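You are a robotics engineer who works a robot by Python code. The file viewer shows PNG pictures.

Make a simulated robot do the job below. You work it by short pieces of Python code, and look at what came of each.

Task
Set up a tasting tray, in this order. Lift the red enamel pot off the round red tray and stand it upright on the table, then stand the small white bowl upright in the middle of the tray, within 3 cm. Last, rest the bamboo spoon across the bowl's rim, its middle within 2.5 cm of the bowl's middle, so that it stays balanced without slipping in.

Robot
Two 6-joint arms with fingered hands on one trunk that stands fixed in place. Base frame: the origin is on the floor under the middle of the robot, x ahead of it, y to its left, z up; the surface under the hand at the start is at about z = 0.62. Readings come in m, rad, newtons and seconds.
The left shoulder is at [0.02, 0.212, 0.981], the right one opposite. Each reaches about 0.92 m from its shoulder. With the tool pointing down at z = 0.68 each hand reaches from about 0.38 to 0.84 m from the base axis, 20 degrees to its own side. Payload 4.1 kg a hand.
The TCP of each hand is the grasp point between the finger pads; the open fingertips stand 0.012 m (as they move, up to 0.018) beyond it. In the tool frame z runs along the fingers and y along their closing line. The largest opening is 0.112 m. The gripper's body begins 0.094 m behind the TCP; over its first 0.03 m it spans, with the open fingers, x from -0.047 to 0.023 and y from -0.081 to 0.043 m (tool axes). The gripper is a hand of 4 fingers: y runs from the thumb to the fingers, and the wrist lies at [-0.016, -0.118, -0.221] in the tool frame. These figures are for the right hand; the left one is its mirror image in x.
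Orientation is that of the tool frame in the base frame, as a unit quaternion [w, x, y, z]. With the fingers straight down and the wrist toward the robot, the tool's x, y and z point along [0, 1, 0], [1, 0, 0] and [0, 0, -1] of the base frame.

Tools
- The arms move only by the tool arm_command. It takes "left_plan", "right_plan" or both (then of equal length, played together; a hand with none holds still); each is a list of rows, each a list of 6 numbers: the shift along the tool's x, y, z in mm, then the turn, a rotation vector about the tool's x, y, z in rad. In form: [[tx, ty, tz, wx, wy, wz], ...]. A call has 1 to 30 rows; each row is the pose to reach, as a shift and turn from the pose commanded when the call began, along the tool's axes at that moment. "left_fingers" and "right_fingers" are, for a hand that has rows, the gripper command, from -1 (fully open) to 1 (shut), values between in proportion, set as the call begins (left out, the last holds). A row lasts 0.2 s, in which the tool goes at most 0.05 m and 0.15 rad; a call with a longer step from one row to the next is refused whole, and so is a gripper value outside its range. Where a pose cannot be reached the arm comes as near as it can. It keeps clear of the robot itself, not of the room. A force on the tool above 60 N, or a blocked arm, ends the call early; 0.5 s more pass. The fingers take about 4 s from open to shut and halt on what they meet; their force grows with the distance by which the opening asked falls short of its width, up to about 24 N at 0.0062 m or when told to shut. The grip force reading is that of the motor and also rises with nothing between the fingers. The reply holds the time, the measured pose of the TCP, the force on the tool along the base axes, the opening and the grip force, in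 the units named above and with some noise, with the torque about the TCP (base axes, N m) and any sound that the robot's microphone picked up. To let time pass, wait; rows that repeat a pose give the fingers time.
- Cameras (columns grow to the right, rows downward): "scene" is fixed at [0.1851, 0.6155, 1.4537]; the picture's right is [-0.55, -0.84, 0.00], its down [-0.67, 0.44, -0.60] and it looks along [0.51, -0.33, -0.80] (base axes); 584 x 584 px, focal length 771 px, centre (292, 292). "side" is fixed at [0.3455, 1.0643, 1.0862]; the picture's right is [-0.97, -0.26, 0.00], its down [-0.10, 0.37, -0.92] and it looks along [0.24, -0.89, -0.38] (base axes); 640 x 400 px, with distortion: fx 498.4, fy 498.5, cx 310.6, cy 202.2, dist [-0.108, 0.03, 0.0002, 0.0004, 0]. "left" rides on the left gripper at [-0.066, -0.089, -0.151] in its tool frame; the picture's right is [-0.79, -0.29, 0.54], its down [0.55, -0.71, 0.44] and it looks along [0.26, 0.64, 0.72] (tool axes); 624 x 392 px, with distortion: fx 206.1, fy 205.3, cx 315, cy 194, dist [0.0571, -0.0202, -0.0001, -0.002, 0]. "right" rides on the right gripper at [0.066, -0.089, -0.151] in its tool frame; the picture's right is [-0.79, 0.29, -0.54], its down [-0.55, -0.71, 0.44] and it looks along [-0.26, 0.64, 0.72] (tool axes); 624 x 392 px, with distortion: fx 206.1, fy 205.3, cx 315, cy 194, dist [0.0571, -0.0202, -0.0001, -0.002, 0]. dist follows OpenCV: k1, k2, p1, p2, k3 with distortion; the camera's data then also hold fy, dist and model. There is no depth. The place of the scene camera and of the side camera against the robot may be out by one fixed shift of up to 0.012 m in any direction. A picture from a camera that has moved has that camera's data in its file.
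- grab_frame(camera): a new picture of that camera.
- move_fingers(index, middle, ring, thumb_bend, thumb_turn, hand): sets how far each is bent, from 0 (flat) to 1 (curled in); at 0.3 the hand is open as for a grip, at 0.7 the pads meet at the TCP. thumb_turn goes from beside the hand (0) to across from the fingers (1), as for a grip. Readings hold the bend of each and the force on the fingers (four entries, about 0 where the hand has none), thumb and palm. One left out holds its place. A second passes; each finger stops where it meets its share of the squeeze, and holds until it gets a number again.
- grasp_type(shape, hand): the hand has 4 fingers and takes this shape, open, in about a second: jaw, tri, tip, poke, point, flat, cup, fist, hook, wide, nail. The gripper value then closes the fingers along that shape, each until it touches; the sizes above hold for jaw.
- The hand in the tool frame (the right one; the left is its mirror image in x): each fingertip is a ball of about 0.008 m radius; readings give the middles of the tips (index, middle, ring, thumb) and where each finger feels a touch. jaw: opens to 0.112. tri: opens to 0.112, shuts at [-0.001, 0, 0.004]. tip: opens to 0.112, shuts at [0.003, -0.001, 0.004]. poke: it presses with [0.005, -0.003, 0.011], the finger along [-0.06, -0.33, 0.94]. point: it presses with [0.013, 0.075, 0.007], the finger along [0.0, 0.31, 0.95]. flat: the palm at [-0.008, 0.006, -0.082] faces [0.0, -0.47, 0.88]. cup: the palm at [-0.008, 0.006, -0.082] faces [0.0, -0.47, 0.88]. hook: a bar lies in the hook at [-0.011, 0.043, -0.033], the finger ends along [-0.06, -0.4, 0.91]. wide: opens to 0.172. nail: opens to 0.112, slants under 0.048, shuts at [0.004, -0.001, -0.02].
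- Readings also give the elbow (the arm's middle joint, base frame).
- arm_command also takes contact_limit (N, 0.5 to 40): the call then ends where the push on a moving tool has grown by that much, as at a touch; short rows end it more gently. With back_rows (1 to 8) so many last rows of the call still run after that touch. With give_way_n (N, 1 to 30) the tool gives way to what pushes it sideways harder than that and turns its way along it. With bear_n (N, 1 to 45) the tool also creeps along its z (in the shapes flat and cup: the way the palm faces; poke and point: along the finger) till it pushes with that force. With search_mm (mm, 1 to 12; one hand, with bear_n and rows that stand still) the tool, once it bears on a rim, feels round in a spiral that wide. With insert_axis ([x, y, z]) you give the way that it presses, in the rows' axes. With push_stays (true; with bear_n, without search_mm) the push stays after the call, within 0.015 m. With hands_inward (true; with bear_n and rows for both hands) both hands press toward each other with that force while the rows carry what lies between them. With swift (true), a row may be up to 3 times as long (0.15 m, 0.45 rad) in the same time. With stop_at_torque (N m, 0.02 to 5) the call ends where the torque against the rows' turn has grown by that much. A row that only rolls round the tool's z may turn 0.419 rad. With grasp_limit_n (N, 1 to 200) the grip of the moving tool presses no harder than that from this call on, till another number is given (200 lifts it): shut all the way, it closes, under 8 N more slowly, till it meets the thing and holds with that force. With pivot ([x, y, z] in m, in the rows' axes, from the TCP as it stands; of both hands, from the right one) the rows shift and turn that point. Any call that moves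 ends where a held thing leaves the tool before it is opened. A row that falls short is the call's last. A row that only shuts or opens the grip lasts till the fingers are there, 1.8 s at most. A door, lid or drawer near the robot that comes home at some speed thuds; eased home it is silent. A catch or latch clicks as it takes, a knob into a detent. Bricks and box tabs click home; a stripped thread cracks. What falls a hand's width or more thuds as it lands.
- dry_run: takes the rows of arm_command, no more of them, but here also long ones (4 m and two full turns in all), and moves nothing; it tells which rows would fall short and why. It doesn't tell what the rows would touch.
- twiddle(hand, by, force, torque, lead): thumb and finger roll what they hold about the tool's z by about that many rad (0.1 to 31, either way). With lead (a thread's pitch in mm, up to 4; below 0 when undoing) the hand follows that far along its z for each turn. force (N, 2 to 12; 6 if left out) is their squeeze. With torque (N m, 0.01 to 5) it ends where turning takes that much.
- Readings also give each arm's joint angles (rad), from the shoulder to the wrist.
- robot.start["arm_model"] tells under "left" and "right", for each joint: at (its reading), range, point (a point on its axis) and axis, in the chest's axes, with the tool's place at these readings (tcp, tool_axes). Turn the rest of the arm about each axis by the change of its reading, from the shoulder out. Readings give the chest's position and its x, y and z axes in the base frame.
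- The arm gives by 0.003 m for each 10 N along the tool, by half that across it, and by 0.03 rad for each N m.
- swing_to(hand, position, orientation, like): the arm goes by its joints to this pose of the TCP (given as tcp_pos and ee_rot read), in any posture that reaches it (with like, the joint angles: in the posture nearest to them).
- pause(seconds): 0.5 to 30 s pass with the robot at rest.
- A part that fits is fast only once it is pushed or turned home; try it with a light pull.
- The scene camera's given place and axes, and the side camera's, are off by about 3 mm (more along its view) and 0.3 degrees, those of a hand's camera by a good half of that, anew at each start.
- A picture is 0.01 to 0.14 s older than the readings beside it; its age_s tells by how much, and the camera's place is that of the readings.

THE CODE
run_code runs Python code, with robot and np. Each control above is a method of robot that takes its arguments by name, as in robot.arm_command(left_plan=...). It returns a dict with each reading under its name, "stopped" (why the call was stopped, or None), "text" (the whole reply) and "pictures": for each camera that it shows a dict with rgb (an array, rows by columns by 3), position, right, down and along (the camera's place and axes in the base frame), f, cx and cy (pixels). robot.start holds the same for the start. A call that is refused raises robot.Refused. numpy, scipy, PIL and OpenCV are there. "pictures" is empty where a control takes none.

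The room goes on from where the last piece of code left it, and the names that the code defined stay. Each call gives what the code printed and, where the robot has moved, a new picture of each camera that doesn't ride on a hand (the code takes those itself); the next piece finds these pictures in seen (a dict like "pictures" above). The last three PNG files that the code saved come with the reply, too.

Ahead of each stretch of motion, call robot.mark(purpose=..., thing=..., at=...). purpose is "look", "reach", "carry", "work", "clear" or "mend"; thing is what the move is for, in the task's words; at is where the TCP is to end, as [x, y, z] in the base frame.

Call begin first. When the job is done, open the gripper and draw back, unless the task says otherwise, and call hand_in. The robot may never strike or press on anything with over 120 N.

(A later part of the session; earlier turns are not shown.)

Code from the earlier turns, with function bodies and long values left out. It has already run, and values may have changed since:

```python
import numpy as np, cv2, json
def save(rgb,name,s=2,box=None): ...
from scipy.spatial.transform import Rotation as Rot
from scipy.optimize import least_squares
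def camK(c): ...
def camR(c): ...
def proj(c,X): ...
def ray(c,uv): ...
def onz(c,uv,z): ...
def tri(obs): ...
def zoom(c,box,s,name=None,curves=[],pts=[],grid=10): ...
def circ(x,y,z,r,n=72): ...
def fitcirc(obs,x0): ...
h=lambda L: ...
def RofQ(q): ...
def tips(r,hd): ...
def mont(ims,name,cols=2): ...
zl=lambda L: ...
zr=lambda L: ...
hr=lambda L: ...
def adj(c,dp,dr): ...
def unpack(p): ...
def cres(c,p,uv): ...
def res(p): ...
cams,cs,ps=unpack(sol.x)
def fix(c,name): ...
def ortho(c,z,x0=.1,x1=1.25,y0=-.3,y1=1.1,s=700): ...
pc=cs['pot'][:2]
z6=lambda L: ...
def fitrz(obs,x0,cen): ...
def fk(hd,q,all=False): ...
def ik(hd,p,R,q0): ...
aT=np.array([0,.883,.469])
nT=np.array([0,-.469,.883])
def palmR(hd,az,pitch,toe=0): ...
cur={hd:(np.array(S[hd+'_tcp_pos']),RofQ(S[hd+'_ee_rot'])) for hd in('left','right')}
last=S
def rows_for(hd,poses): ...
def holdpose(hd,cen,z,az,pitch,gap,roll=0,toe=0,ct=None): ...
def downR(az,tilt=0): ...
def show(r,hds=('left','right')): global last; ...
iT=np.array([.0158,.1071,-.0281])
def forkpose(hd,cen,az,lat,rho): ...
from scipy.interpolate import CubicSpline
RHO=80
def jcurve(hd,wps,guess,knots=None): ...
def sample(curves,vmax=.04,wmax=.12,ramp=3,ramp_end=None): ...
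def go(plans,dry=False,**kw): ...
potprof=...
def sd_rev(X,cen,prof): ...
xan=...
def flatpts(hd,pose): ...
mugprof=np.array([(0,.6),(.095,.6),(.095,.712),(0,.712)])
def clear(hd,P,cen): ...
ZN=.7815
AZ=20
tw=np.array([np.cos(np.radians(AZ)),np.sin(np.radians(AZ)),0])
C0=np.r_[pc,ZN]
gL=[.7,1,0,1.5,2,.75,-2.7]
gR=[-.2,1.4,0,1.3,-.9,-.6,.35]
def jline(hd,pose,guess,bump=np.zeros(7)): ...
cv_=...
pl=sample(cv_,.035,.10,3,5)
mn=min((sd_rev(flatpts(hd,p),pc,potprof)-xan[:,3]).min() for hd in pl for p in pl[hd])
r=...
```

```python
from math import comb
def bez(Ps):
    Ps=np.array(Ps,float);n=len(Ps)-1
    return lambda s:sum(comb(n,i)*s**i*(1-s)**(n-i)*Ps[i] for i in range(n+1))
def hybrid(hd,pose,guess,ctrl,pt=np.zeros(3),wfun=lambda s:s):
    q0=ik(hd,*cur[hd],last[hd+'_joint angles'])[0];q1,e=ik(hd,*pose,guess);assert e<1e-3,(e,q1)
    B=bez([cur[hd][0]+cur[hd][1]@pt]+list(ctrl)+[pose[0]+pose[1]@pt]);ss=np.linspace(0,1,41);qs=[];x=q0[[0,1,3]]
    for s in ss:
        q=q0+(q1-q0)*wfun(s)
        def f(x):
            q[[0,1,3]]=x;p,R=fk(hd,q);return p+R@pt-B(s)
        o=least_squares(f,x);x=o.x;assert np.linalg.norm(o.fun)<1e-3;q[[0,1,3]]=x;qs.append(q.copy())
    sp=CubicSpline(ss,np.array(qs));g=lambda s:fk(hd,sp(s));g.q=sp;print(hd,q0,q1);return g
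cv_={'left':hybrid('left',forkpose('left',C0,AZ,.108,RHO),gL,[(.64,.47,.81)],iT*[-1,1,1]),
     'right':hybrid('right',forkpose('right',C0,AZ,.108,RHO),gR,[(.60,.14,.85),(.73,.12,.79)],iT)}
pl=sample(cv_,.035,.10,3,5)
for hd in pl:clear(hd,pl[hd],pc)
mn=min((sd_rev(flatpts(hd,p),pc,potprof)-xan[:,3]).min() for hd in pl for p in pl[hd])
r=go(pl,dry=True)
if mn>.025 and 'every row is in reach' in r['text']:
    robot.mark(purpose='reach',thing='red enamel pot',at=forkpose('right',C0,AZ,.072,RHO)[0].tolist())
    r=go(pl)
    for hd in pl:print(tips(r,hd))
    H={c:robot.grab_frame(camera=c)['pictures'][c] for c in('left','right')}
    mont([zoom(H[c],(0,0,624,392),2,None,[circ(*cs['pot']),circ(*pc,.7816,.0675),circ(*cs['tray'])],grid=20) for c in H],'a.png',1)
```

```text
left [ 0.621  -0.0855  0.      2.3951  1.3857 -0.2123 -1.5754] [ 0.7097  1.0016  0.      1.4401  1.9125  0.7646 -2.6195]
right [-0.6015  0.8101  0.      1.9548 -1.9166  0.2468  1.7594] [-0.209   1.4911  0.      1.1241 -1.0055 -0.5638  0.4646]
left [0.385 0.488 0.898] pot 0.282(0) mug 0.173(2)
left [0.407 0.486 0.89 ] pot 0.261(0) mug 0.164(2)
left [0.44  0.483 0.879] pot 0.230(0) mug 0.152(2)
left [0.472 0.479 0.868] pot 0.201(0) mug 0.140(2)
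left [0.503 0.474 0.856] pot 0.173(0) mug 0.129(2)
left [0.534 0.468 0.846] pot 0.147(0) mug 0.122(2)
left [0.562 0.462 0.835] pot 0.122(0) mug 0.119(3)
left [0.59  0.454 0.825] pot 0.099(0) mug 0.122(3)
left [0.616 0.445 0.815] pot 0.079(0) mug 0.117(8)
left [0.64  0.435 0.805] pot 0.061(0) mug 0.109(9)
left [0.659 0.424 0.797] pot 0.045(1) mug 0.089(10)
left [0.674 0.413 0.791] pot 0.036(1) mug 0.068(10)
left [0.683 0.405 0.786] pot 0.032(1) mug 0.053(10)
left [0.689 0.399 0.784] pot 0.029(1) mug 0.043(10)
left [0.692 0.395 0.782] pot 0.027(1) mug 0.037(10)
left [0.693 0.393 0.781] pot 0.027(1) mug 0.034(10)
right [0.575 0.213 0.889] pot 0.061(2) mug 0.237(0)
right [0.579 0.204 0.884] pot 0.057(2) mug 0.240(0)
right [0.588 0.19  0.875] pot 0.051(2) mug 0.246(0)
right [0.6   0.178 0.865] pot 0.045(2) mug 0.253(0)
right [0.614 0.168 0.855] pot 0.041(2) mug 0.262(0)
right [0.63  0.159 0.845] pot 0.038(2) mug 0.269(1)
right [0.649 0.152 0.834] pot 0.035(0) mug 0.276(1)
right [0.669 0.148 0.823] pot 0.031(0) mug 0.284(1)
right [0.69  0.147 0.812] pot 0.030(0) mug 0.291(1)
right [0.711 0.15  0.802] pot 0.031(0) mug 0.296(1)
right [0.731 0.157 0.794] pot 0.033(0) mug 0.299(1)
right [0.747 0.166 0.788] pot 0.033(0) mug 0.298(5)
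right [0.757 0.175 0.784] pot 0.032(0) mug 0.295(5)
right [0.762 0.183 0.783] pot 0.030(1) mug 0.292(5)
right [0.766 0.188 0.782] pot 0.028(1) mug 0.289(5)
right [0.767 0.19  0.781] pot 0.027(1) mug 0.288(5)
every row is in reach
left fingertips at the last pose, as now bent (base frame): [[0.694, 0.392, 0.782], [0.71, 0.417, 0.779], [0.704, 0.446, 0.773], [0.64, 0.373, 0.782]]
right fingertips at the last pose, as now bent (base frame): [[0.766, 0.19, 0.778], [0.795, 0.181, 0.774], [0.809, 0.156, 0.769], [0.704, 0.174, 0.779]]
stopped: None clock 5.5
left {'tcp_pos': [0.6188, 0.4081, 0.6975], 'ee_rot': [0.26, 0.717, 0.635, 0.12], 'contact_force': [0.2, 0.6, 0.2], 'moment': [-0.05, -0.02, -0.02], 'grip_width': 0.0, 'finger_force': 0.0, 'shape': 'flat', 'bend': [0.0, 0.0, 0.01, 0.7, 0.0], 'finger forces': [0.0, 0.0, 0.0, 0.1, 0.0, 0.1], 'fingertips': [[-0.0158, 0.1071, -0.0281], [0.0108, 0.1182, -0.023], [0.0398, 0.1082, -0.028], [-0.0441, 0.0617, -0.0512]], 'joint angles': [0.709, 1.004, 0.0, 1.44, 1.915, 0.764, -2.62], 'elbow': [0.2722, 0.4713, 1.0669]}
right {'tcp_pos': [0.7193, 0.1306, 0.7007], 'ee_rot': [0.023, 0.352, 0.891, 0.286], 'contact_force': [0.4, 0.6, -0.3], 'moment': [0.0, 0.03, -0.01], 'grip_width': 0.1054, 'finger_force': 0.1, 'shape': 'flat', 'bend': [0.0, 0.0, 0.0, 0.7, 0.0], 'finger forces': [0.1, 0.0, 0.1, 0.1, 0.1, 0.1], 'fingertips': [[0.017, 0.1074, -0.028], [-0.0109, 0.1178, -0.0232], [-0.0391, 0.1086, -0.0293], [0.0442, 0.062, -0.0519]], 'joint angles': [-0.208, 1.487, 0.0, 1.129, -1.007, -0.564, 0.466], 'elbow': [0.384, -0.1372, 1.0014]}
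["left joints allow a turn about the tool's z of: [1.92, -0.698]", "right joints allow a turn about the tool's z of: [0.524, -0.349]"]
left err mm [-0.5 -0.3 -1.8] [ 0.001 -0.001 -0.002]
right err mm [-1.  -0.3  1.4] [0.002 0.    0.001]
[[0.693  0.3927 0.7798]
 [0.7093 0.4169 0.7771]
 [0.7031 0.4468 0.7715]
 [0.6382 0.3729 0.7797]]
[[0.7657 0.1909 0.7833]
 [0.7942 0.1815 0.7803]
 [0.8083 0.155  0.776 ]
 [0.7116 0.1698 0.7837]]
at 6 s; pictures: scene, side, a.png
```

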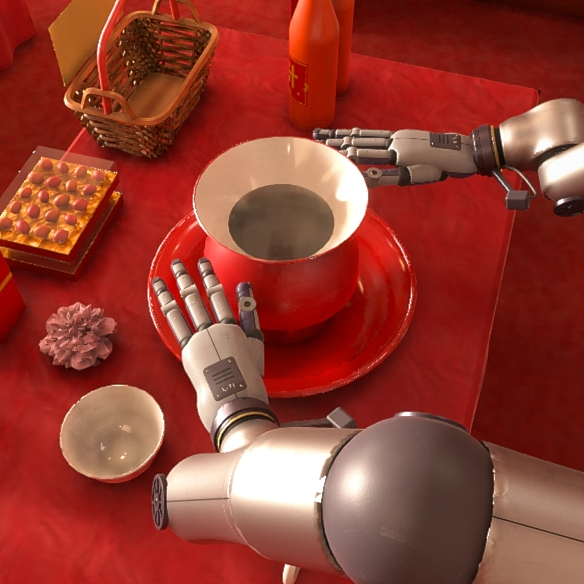

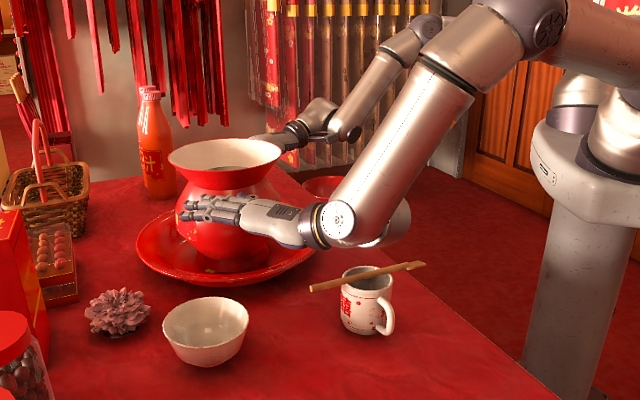

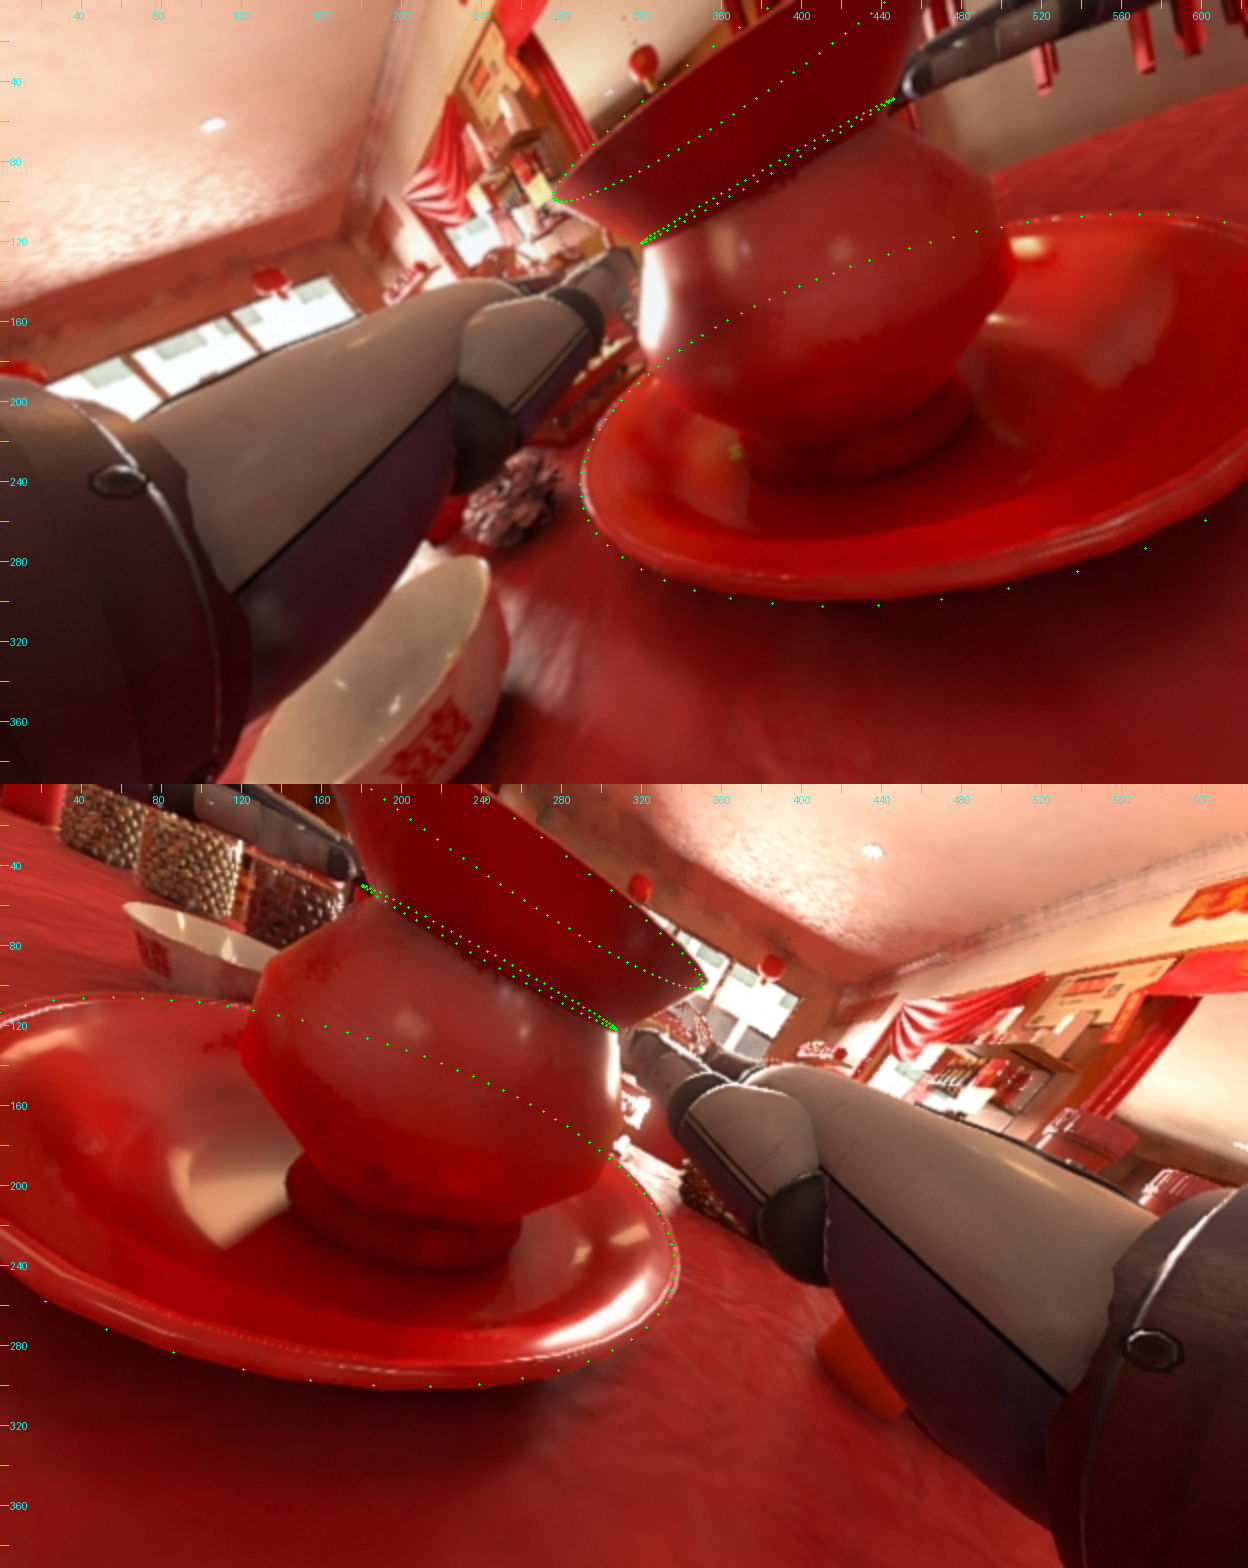

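```python
def meas(hd,r=None):
    r=r or last;return (np.array(r[hd+'_tcp_pos']),RofQ(r[hd+'_ee_rot']))
for hd in cur:cur[hd]=meas(hd)
lats=[.103,.098,.093,.088,.083,.079,.076,.074,.072,.0705,.069,.0675,.066]
r=go({hd:[forkpose(hd,C0,AZ,l,RHO) for l in lats] for hd in cur},contact_limit=7)
def rep(r,az):
    a=np.radians(az);B=np.array([[np.cos(a),np.sin(a),0],[-np.sin(a),np.cos(a),0],[0,0,1]])
    T={hd:tips(r,hd)[[0,3]] for hd in cur};c=(T['left'].mean(0)+T['right'].mean(0))/2;print('centre',c)
    for hd in cur:print(hd,((T[hd]-c)@B.T).ravel(),'F',B@r[hd+'_contact_force'])
    return c
rep(r,AZ)
def handviews(curves,name='a.png',hds=('left','right')):
    global H
    H={c:robot.grab_frame(camera=c)['pictures'][c] for c in hds}
    mont([zoom(H[c],(0,0,624,392),2,None,curves,grid=20) for c in H],name,1)
handviews([circ(*cs['pot']),circ(*pc,.7816,.0675),circ(*cs['tray'])])
```

```text
stopped: stopped in row 13 (left hand): the force on the tool changed by as much as was asked; the commanded pose now lies on the row's line, as far along as the tool got clock 8.8
left {'tcp_pos': [0.6334, 0.3722, 0.7002], 'ee_rot': [0.261, 0.714, 0.639, 0.117], 'contact_force': [-1.1, 2.3, -2.3], 'moment': [-0.15, 0.09, 0.11], 'grip_width': 0.1054, 'finger_force': 0.0, 'shape': 'flat', 'bend': [0.0, 0.0, 0.01, 0.32, 0.0], 'finger forces': [2.4, 0.0, 0.1, 0.1, 1.2, 0.1], 'fingertips': [[-0.0173, 0.1056, -0.0279], [0.0108, 0.1182, -0.023], [0.0398, 0.1082, -0.028], [-0.0476, 0.0617, -0.0518]], 'touch': [[-0.0219, 0.1106, -0.0356], None, None, [-0.0579, 0.0668, -0.053]], 'joint angles': [0.651, 1.012, 0.0, 1.487, 2.032, 0.752, -2.709], 'elbow': [0.2887, 0.46, 1.0678]}
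right {'tcp_pos': [0.7095, 0.1657, 0.6963], 'ee_rot': [0.022, 0.357, 0.889, 0.287], 'contact_force': [0.4, -2.2, -2.9], 'moment': [0.06, 0.11, -0.1], 'grip_width': 0.0, 'finger_force': 0.0, 'shape': 'flat', 'bend': [0.0, 0.0, 0.0, 0.32, 0.0], 'finger forces': [1.9, 0.0, 0.0, 0.0, 2.2, 0.1], 'fingertips': [[0.017, 0.1074, -0.028], [-0.0109, 0.1178, -0.0232], [-0.0391, 0.1086, -0.0293], [0.045, 0.0627, -0.0518]], 'touch': [[0.0215, 0.1099, -0.035], None, None, [0.0545, 0.0688, -0.0524]], 'joint angles': [-0.274, 1.517, 0.0, 1.112, -0.888, -0.546, 0.405], 'elbow': [0.3786, -0.11, 0.9994]}
["left joints allow a turn about the tool's z of: [2.269, -0.698]", "right joints allow a turn about the tool's z of: [0.524, -0.349]", "stopped in row 13 (left hand): the force on the tool changed by as much as was asked; the commanded pose now lies on the row's line, as far along as the tool got"]
left err mm [-0.3  3.2  0.9] [-0.007  0.003  0.006]
right err mm [ 3.5 -4.7 -3. ] [ 0.006  0.004 -0.008]
centre [0.7046 0.2805 0.781 ]
left [ 0.028   0.0708  0.0005 -0.0304  0.0686  0.0026] F [-0.247   2.5375 -2.3   ]
right [ 0.0301 -0.0698 -0.0021 -0.0277 -0.0696 -0.0011] F [-0.3766 -2.2041 -2.9   ]
at 9 s; pictures: scene, side, a.png
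```

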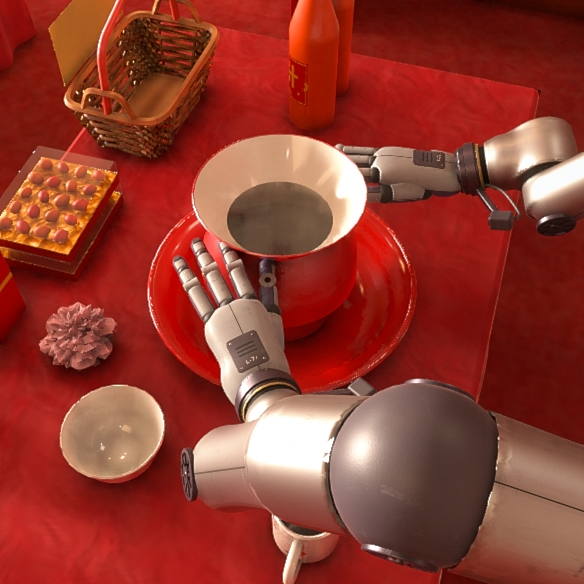

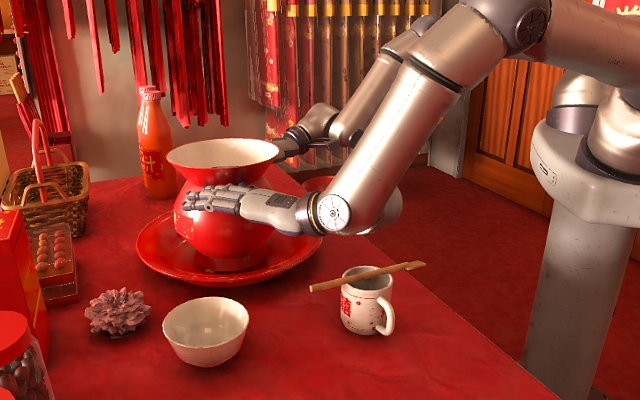

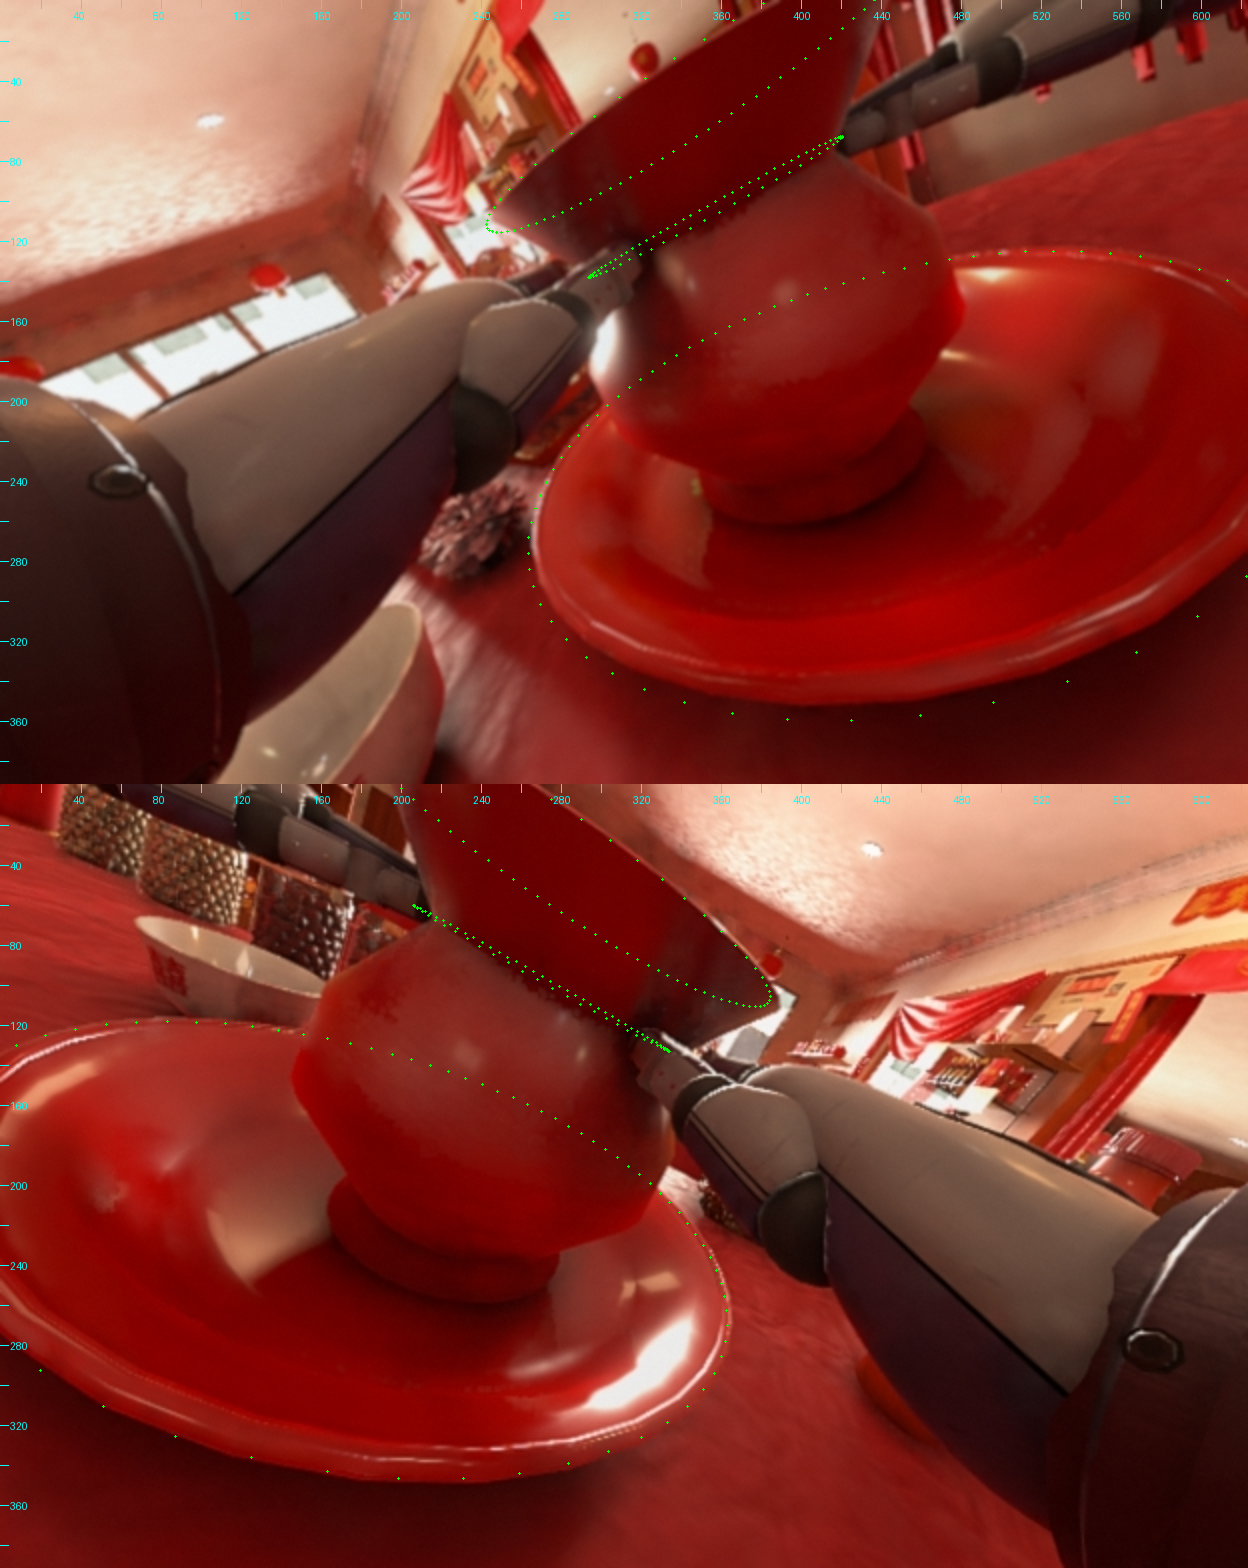

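```python
C1=np.array([.7046,.2805,.781])
DEST=np.array([.795,-.045]);AZ2=2
print('edge dist',DEST@[.775,.632]-.445,'tray gap',np.linalg.norm(DEST-cs['tray'][:2])-.174-.1,'bottle gap',np.linalg.norm(DEST-[.995,.035])-.135)
robot.mark(purpose='carry',thing='red enamel pot',at=forkpose('right',np.r_[DEST,.776],AZ2,.069,RHO)[0].tolist())
hs=[.003,.010,.021,.035,.05,.063,.072,.077]
r=go({hd:[forkpose(hd,C1+[0,0,z],AZ,.0685,RHO) for z in hs] for hd in cur})
c=rep(r,AZ)
handviews([circ(*c[:2],c[2]+.042,.099),circ(*c[:2],c[2],.0675),circ(*c[:2],c[2]-.156,.0707)])
```

```text
edge dist 0.142685 tray gap 0.06617923139974749 bottle gap 0.08040659228538011
stopped: None clock 10.9
left {'tcp_pos': [0.6339, 0.3732, 0.7776], 'ee_rot': [0.261, 0.716, 0.637, 0.118], 'contact_force': [-2.3, 5.1, -3.0], 'moment': [-0.42, -0.04, 0.27], 'grip_width': 0.0, 'finger_force': 0.0, 'shape': 'flat', 'bend': [0.0, 0.0, 0.01, 0.32, 0.0], 'finger forces': [4.1, 0.1, 0.0, 0.0, 3.3, 0.0], 'fingertips': [[-0.0175, 0.1069, -0.0289], [0.0108, 0.1182, -0.023], [0.0398, 0.1082, -0.028], [-0.0431, 0.0629, -0.0519]], 'touch': [[-0.0219, 0.1109, -0.0335], None, None, [-0.0516, 0.0695, -0.0525]], 'joint angles': [0.6, 0.833, 0.0, 1.573, 1.988, 0.684, -2.604], 'elbow': [0.2646, 0.4489, 1.1304]}
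right {'tcp_pos': [0.7078, 0.1652, 0.7754], 'ee_rot': [0.023, 0.351, 0.892, 0.284], 'contact_force': [1.7, -6.5, -3.6], 'moment': [0.39, 0.19, -0.17], 'grip_width': 0.1058, 'finger_force': 0.1, 'shape': 'flat', 'bend': [0.0, 0.0, 0.0, 0.7, 0.0], 'finger forces': [5.3, 0.1, 0.0, 0.0, 5.0, 0.0], 'fingertips': [[0.0169, 0.1079, -0.0296], [-0.0109, 0.1178, -0.0232], [-0.0391, 0.1086, -0.0293], [0.0461, 0.0617, -0.0508]], 'touch': [[0.0213, 0.1084, -0.0348], None, None, [0.0542, 0.0668, -0.0489]], 'joint angles': [-0.316, 1.342, 0.0, 1.243, -0.909, -0.503, 0.457], 'elbow': [0.3712, -0.1197, 1.0656]}
["left joints allow a turn about the tool's z of: [2.443, -0.524]", "right joints allow a turn about the tool's z of: [0.349, -0.524]"]
left err mm [-0.3  3.2  1.8] [-0.004  0.001  0.001]
right err mm [-0.4 -1.5 -0.4] [-0.002  0.001  0.004]
centre [0.7037 0.2821 0.8596]
left [ 0.0292  0.0691  0.001  -0.0266  0.0709  0.0014] F [-0.417   5.5791 -3.    ]
right [ 0.028  -0.0705 -0.0003 -0.0306 -0.0695 -0.0021] F [-0.6257 -6.6894 -3.6   ]
at 11 s; pictures: scene, side, a.png
```

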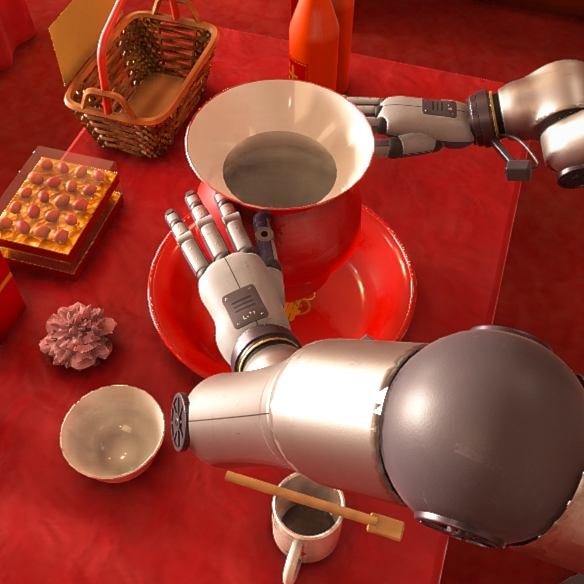

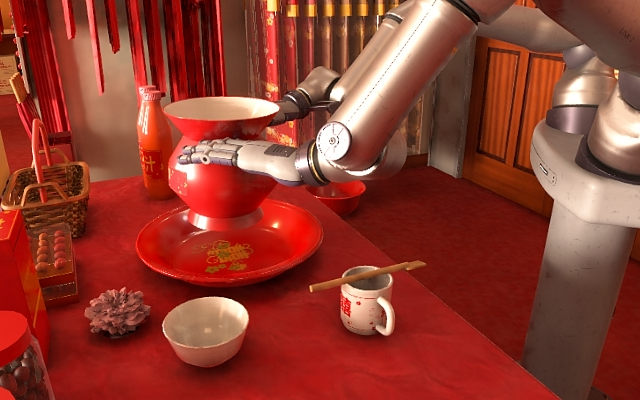

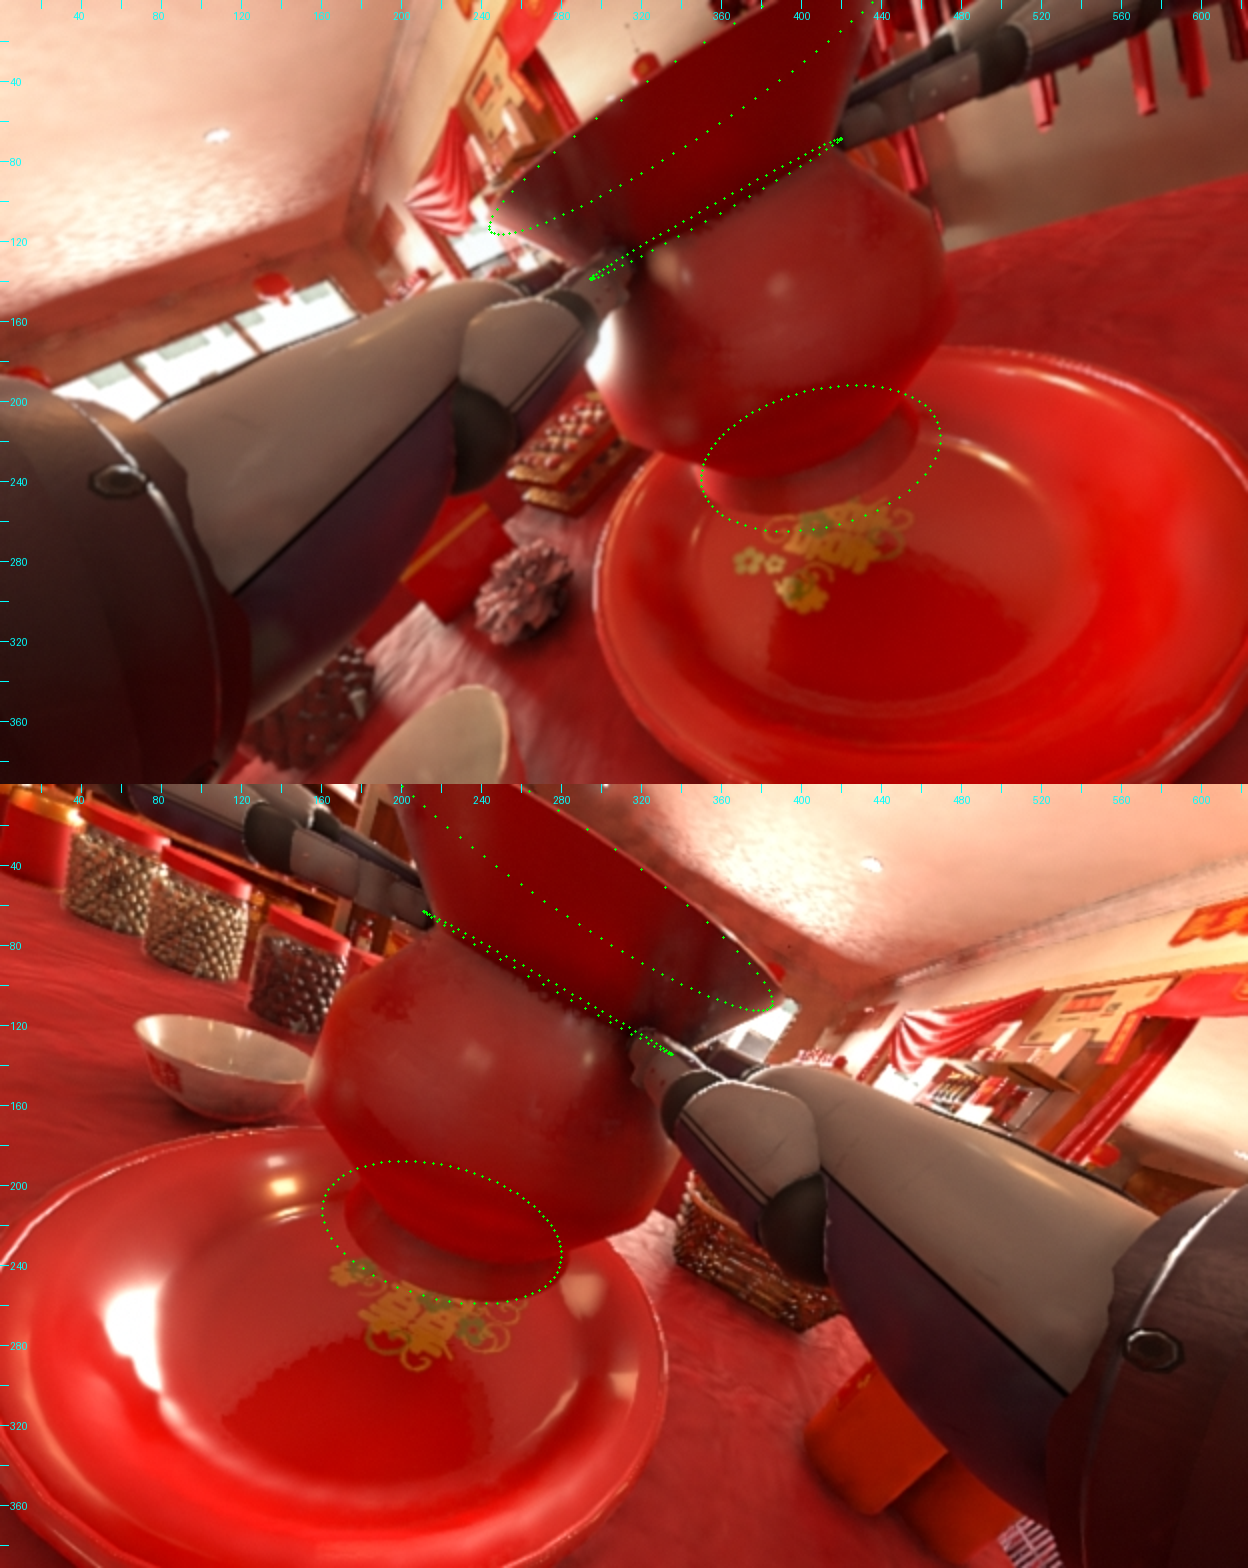

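```python
seenLift=dict(seen)
a=C1+[0,0,.077];b=np.r_[DEST,.788]
def cpath(s):
    u=1-(1-s)**1.8
    return np.r_[a[:2]+(b-a)[:2]*u,a[2]+(b[2]-a[2])*max(0,(s-.5)/.5)**2],AZ+(AZ2-AZ)*u
pl=sample({hd:(lambda s,hd=hd:forkpose(hd,*cpath(s),.0685,RHO)) for hd in cur},.025,.08,4,5)
print(len(pl['left']))
r=go(pl,dry=True)
if 'every row is in reach' in r['text']:
    r=go(pl);c=rep(r,AZ2)
    if not r['stopped']:
        r=go({hd:[forkpose(hd,b-[0,0,z],AZ2,.0685,RHO) for z in np.arange(.003,.0211,.002)] for hd in cur},contact_limit=3.5);c=rep(r,AZ2)
    handviews([circ(*c[:2],c[2]+.042,.099),circ(*c[:2],c[2],.0675),circ(*c[:2],c[2]-.156,.0707)])
```

```text
19
every row is in reach
left fingertips at the last pose, as now bent (base frame): [[0.818, 0.022, 0.788], [0.842, 0.041, 0.785], [0.845, 0.07, 0.78], [0.762, 0.022, 0.789]]
right fingertips at the last pose, as now bent (base frame): [[0.827, -0.111, 0.795], [0.852, -0.128, 0.79], [0.857, -0.157, 0.786], [0.768, -0.112, 0.793]]
stopped: None clock 15.3
left {'tcp_pos': [0.7555, 0.0646, 0.7029], 'ee_rot': [0.274, 0.805, 0.521, 0.076], 'contact_force': [1.2, 5.3, -4.0], 'moment': [-0.31, 0.36, 0.32], 'grip_width': 0.1058, 'finger_force': 0.0, 'shape': 'flat', 'bend': [0.01, 0.0, 0.01, 0.32, 0.0], 'finger forces': [5.9, 0.0, 0.0, 0.1, 1.3, 0.0], 'fingertips': [[-0.0167, 0.106, -0.0268], [0.0108, 0.1182, -0.023], [0.0398, 0.1082, -0.028], [-0.0451, 0.0623, -0.0513]], 'touch': [[-0.0217, 0.109, -0.03], None, None, [-0.0529, 0.0668, -0.0465]], 'joint angles': [0.11, 1.321, 0.0, 1.011, 1.958, 0.457, -2.428], 'elbow': [0.3888, 0.266, 1.0208]}
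right {'tcp_pos': [0.7646, -0.1554, 0.7104], 'ee_rot': [0.072, 0.483, 0.826, 0.282], 'contact_force': [-2.2, -5.5, -2.9], 'moment': [0.33, -0.04, 0.02], 'grip_width': 0.0, 'finger_force': 0.0, 'shape': 'flat', 'bend': [0.0, 0.0, 0.0, 0.32, 0.0], 'finger forces': [0.6, 0.1, 0.0, 0.0, 6.0, 0.1], 'fingertips': [[0.0174, 0.1076, -0.0279], [-0.0109, 0.1178, -0.0232], [-0.0391, 0.1086, -0.0293], [0.0461, 0.0617, -0.0508]], 'touch': [[0.0222, 0.1091, -0.0348], None, None, [0.0541, 0.0679, -0.0506]], 'joint angles': [0.178, 1.265, 0.0, 1.316, -1.035, -0.653, 0.394], 'elbow': [0.3795, -0.2988, 1.0305]}
["left joints allow a turn about the tool's z of: [0.873, -0.349]", "right joints allow a turn about the tool's z of: [0.873, -0.524]"]
left err mm [-0.3  2.7 -2.9] [-0.001  0.006  0.01 ]
right err mm [ 1.3 -1.   4.6] [ 0.001 -0.013  0.007]
centre [ 0.7948 -0.0435  0.7889]
left [ 0.0293  0.0696 -0.0056 -0.0283  0.0689 -0.0032] F [ 1.3842  5.2549 -4.    ]
right [ 0.0289 -0.0691  0.005  -0.0299 -0.0693  0.0038] F [-2.3906 -5.4199 -2.9   ]
stopped: None clock 18.1
left {'tcp_pos': [0.7525, 0.0626, 0.6872], 'ee_rot': [0.279, 0.805, 0.518, 0.079], 'contact_force': [1.0, 4.1, 1.3], 'moment': [-0.4, 0.0, 0.23], 'grip_width': 0.0, 'finger_force': 0.1, 'shape': 'flat', 'bend': [0.0, 0.0, 0.01, 0.32, 0.0], 'finger forces': [3.5, 0.0, 0.1, 0.1, 1.4, 0.0], 'fingertips': [[-0.0168, 0.1095, -0.0314], [0.0108, 0.1182, -0.023], [0.0398, 0.1082, -0.028], [-0.0448, 0.0628, -0.051]], 'touch': [[-0.0225, 0.1101, -0.029], None, None, [-0.0538, 0.0637, -0.0442]], 'joint angles': [0.122, 1.363, 0.0, 0.983, 1.974, 0.483, -2.459], 'elbow': [0.3927, 0.2679, 1.004]}
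right {'tcp_pos': [0.7656, -0.1565, 0.6916], 'ee_rot': [0.069, 0.485, 0.824, 0.284], 'contact_force': [-2.2, -7.4, 0.1], 'moment': [0.62, -0.08, -0.03], 'grip_width': 0.0, 'finger_force': 0.0, 'shape': 'flat', 'bend': [0.0, 0.0, 0.0, 0.32, 0.0], 'finger forces': [2.1, 0.0, 0.0, 0.0, 7.1, 0.0], 'fingertips': [[0.0174, 0.1076, -0.0295], [-0.0109, 0.1178, -0.0232], [-0.0391, 0.1086, -0.0293], [0.0438, 0.0628, -0.0532]], 'touch': [[0.0213, 0.1086, -0.0343], None, None, [0.0536, 0.0663, -0.0491]], 'joint angles': [0.192, 1.312, 0.0, 1.269, -1.047, -0.661, 0.405], 'elbow': [0.3783, -0.3001, 1.0134]}
["left joints allow a turn about the tool's z of: [0.698, -0.349]", "right joints allow a turn about the tool's z of: [0.873, -0.524]"]
left err mm [-3.3  0.7  2.4] [-0.006 -0.005  0.006]
right err mm [ 2.3 -2.1  6.8] [ 0.009 -0.009  0.004]
centre [ 0.7939 -0.046   0.7743]
left [ 0.0269  0.0707 -0.0001 -0.0309  0.0697 -0.0041] F [1.1425 4.0626 1.3   ]
right [ 0.0306 -0.0693  0.0021 -0.0266 -0.0712  0.0021] F [-2.4569 -7.3187  0.1   ]
at 18 s; pictures: scene, side, a.png
```

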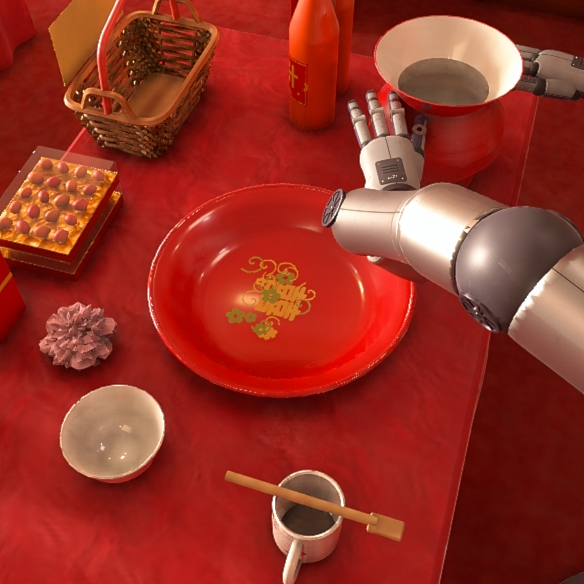

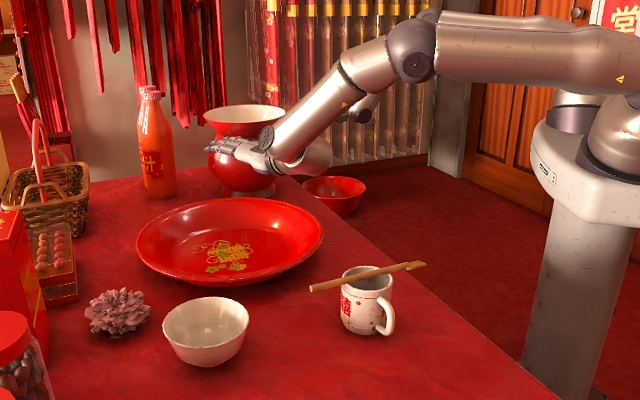

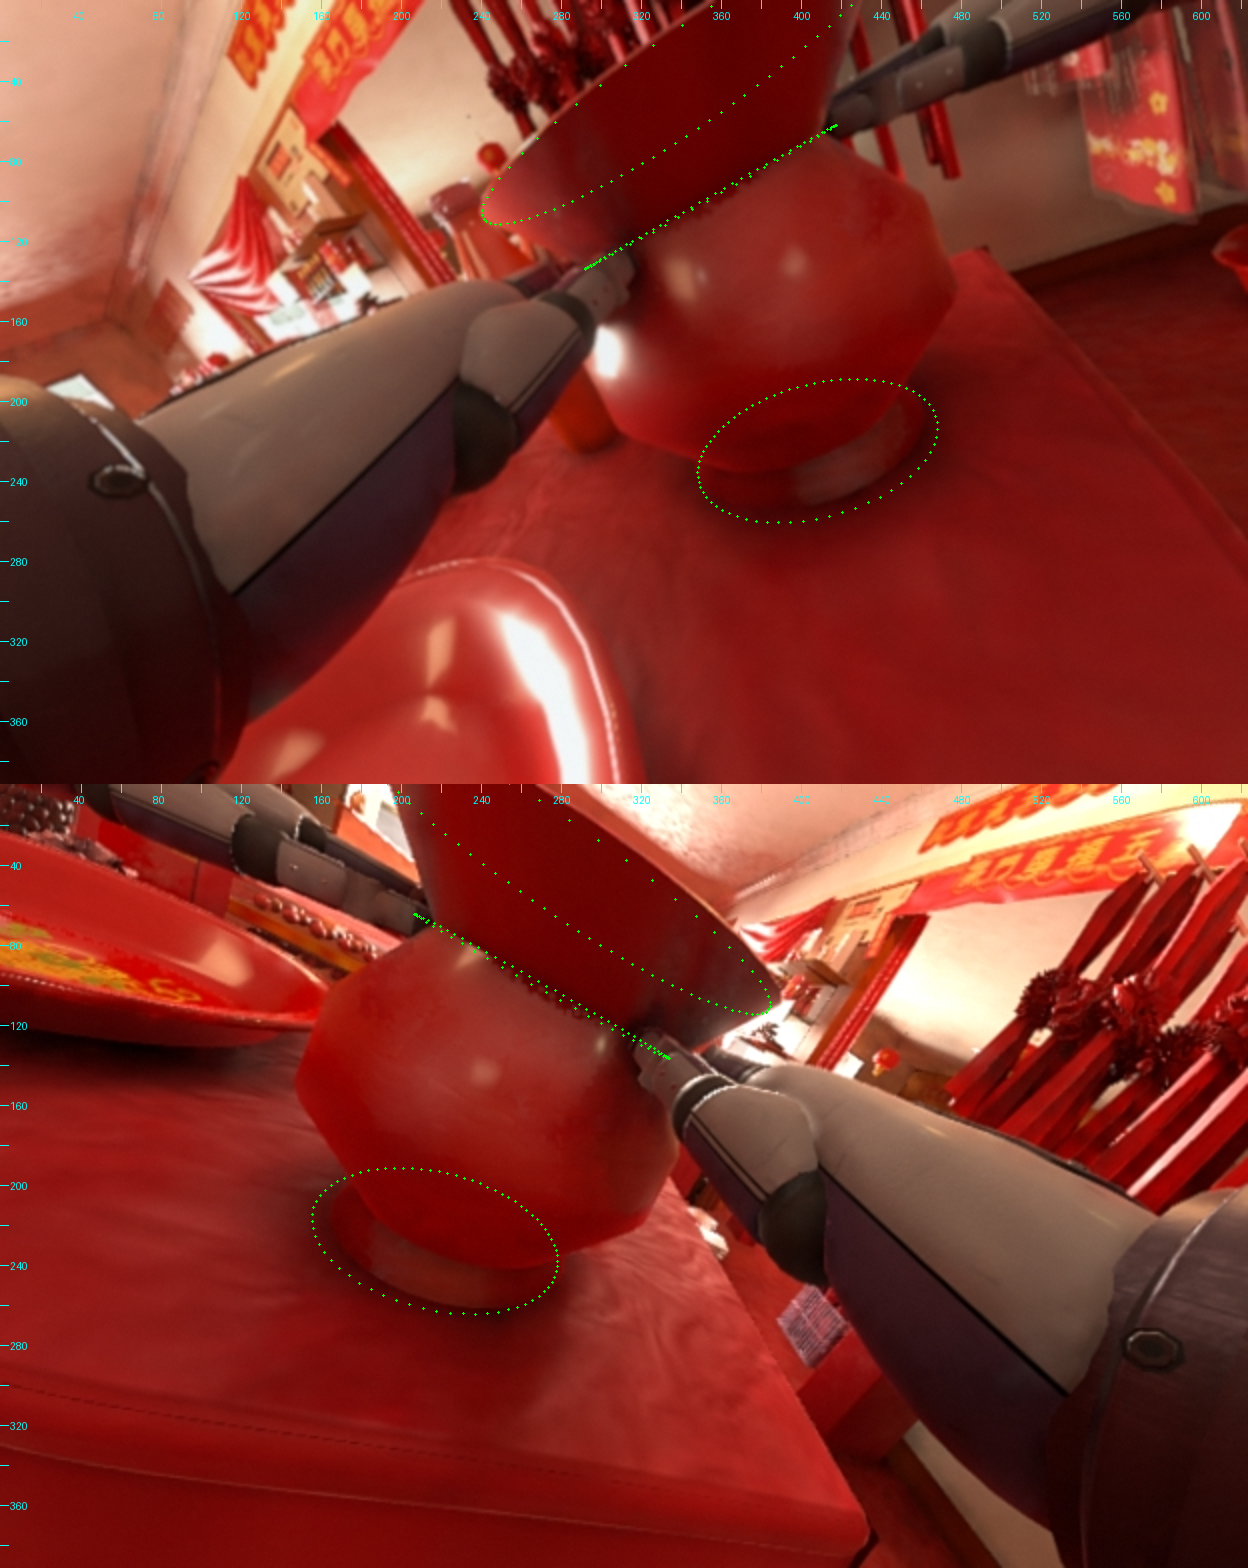

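```python
seenFree=dict(seen)
C2=np.array([.794,-.046,.775])
for hd in cur:
    m=meas(hd);cur[hd]=(m[0]+np.array([0,-.001 if hd=='left' else .001,0]),m[1])
BAZ=42;bw=cs['bowl'];RB=downR(BAZ)
GB=np.r_[bw[:2],bw[2]-.011]-RB[:,0]*.004
cl=hybrid('left',(GB+[0,0,.068],RB),[.6,1.0,0,1.05,2.2,-.35,-2.35],[(.815,.10,.775),(.79,.25,.82),(.73,.56,.84)],iT*[-1,1,1],wfun=lambda s:s*s*(3-2*s))
pr,Rr=cur['right'];Br=bez([pr,pr+[0,-.06,0],pr+[-.05,-.075,.005],pr+[-.16,-.07,.07]])
pl=sample({'left':cl,'right':lambda s:(Br(min(1,s*1.0)**.85),Rr)},.042,.11,5,4)
for hd in pl:clear(hd,pl[hd],C2[:2])
r=go(pl,dry=True)
```

```text
left [ 0.1245  1.3593  0.      0.9962  1.9909  0.4892 -2.4795] [ 0.562   0.9184  0.      1.0688  2.2749 -0.4239 -2.3905]
left [0.817 0.033 0.771] pot -0.001(0) mug 0.136(12)
left [0.816 0.049 0.773] pot 0.014(1) mug 0.130(12)
left [0.814 0.073 0.776] pot 0.034(1) mug 0.125(12)
left [0.81  0.105 0.781] pot 0.051(1) mug 0.124(12)
left [0.804 0.145 0.788] pot 0.079(1) mug 0.130(12)
left [0.797 0.187 0.794] pot 0.114(1) mug 0.141(12)
left [0.79 0.23 0.8 ] pot 0.151(1) mug 0.154(12)
left [0.782 0.274 0.805] pot 0.191(1) mug 0.161(10)
left [0.774 0.319 0.809] pot 0.230(5) mug 0.162(10)
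left [0.765 0.365 0.811] pot 0.270(5) mug 0.166(10)
left [0.756 0.412 0.812] pot 0.306(11) mug 0.169(10)
left [0.747 0.46  0.811] pot 0.329(11) mug 0.171(10)
left [0.737 0.509 0.806] pot 0.353(11) mug 0.172(10)
left [0.727 0.556 0.797] pot 0.378(11) mug 0.168(10)
left [0.72  0.59  0.785] pot 0.396(11) mug 0.161(10)
left [0.715 0.608 0.772] pot 0.407(11) mug 0.153(10)
left [0.713 0.616 0.764] pot 0.411(11) mug 0.147(10)
right [ 0.827 -0.122  0.775] pot -0.000(1) mug 0.540(11)
right [ 0.826 -0.132  0.775] pot 0.009(1) mug 0.549(11)
right [ 0.823 -0.142  0.775] pot 0.018(0) mug 0.558(11)
right [ 0.818 -0.152  0.777] pot 0.025(0) mug 0.566(11)
right [ 0.81  -0.16   0.778] pot 0.032(0) mug 0.573(11)
right [ 0.803 -0.166  0.781] pot 0.035(0) mug 0.575(5)
right [ 0.794 -0.171  0.783] pot 0.037(0) mug 0.576(5)
right [ 0.785 -0.175  0.787] pot 0.038(0) mug 0.576(5)
right [ 0.775 -0.178  0.791] pot 0.039(0) mug 0.575(5)
right [ 0.764 -0.18   0.795] pot 0.040(0) mug 0.574(5)
right [ 0.752 -0.182  0.8  ] pot 0.041(0) mug 0.572(5)
right [ 0.739 -0.184  0.806] pot 0.044(0) mug 0.569(5)
right [ 0.724 -0.185  0.814] pot 0.049(0) mug 0.566(5)
right [ 0.706 -0.185  0.823] pot 0.058(0) mug 0.563(5)
right [ 0.689 -0.185  0.832] pot 0.068(0) mug 0.559(1)
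right [ 0.675 -0.184  0.84 ] pot 0.075(2) mug 0.556(1)
right [ 0.667 -0.184  0.845] pot 0.080(2) mug 0.555(1)
left hand would fall short: row 9, 10, 11, 12 (row 9: the arm can't take that pose from this posture; short by 0.037 m and 0.105 rad; another posture of the arm reaches the last pose)
left fingertips at the last pose, as now bent (base frame): [[0.724, 0.615, 0.77], [0.712, 0.643, 0.763], [0.686, 0.657, 0.768], [0.707, 0.563, 0.791]]
right fingertips at the last pose, as now bent (base frame): [[0.667, -0.18, 0.844], [0.692, -0.197, 0.841], [0.698, -0.226, 0.837], [0.61, -0.183, 0.845]]
at 18 s; pictures: scene, side
```

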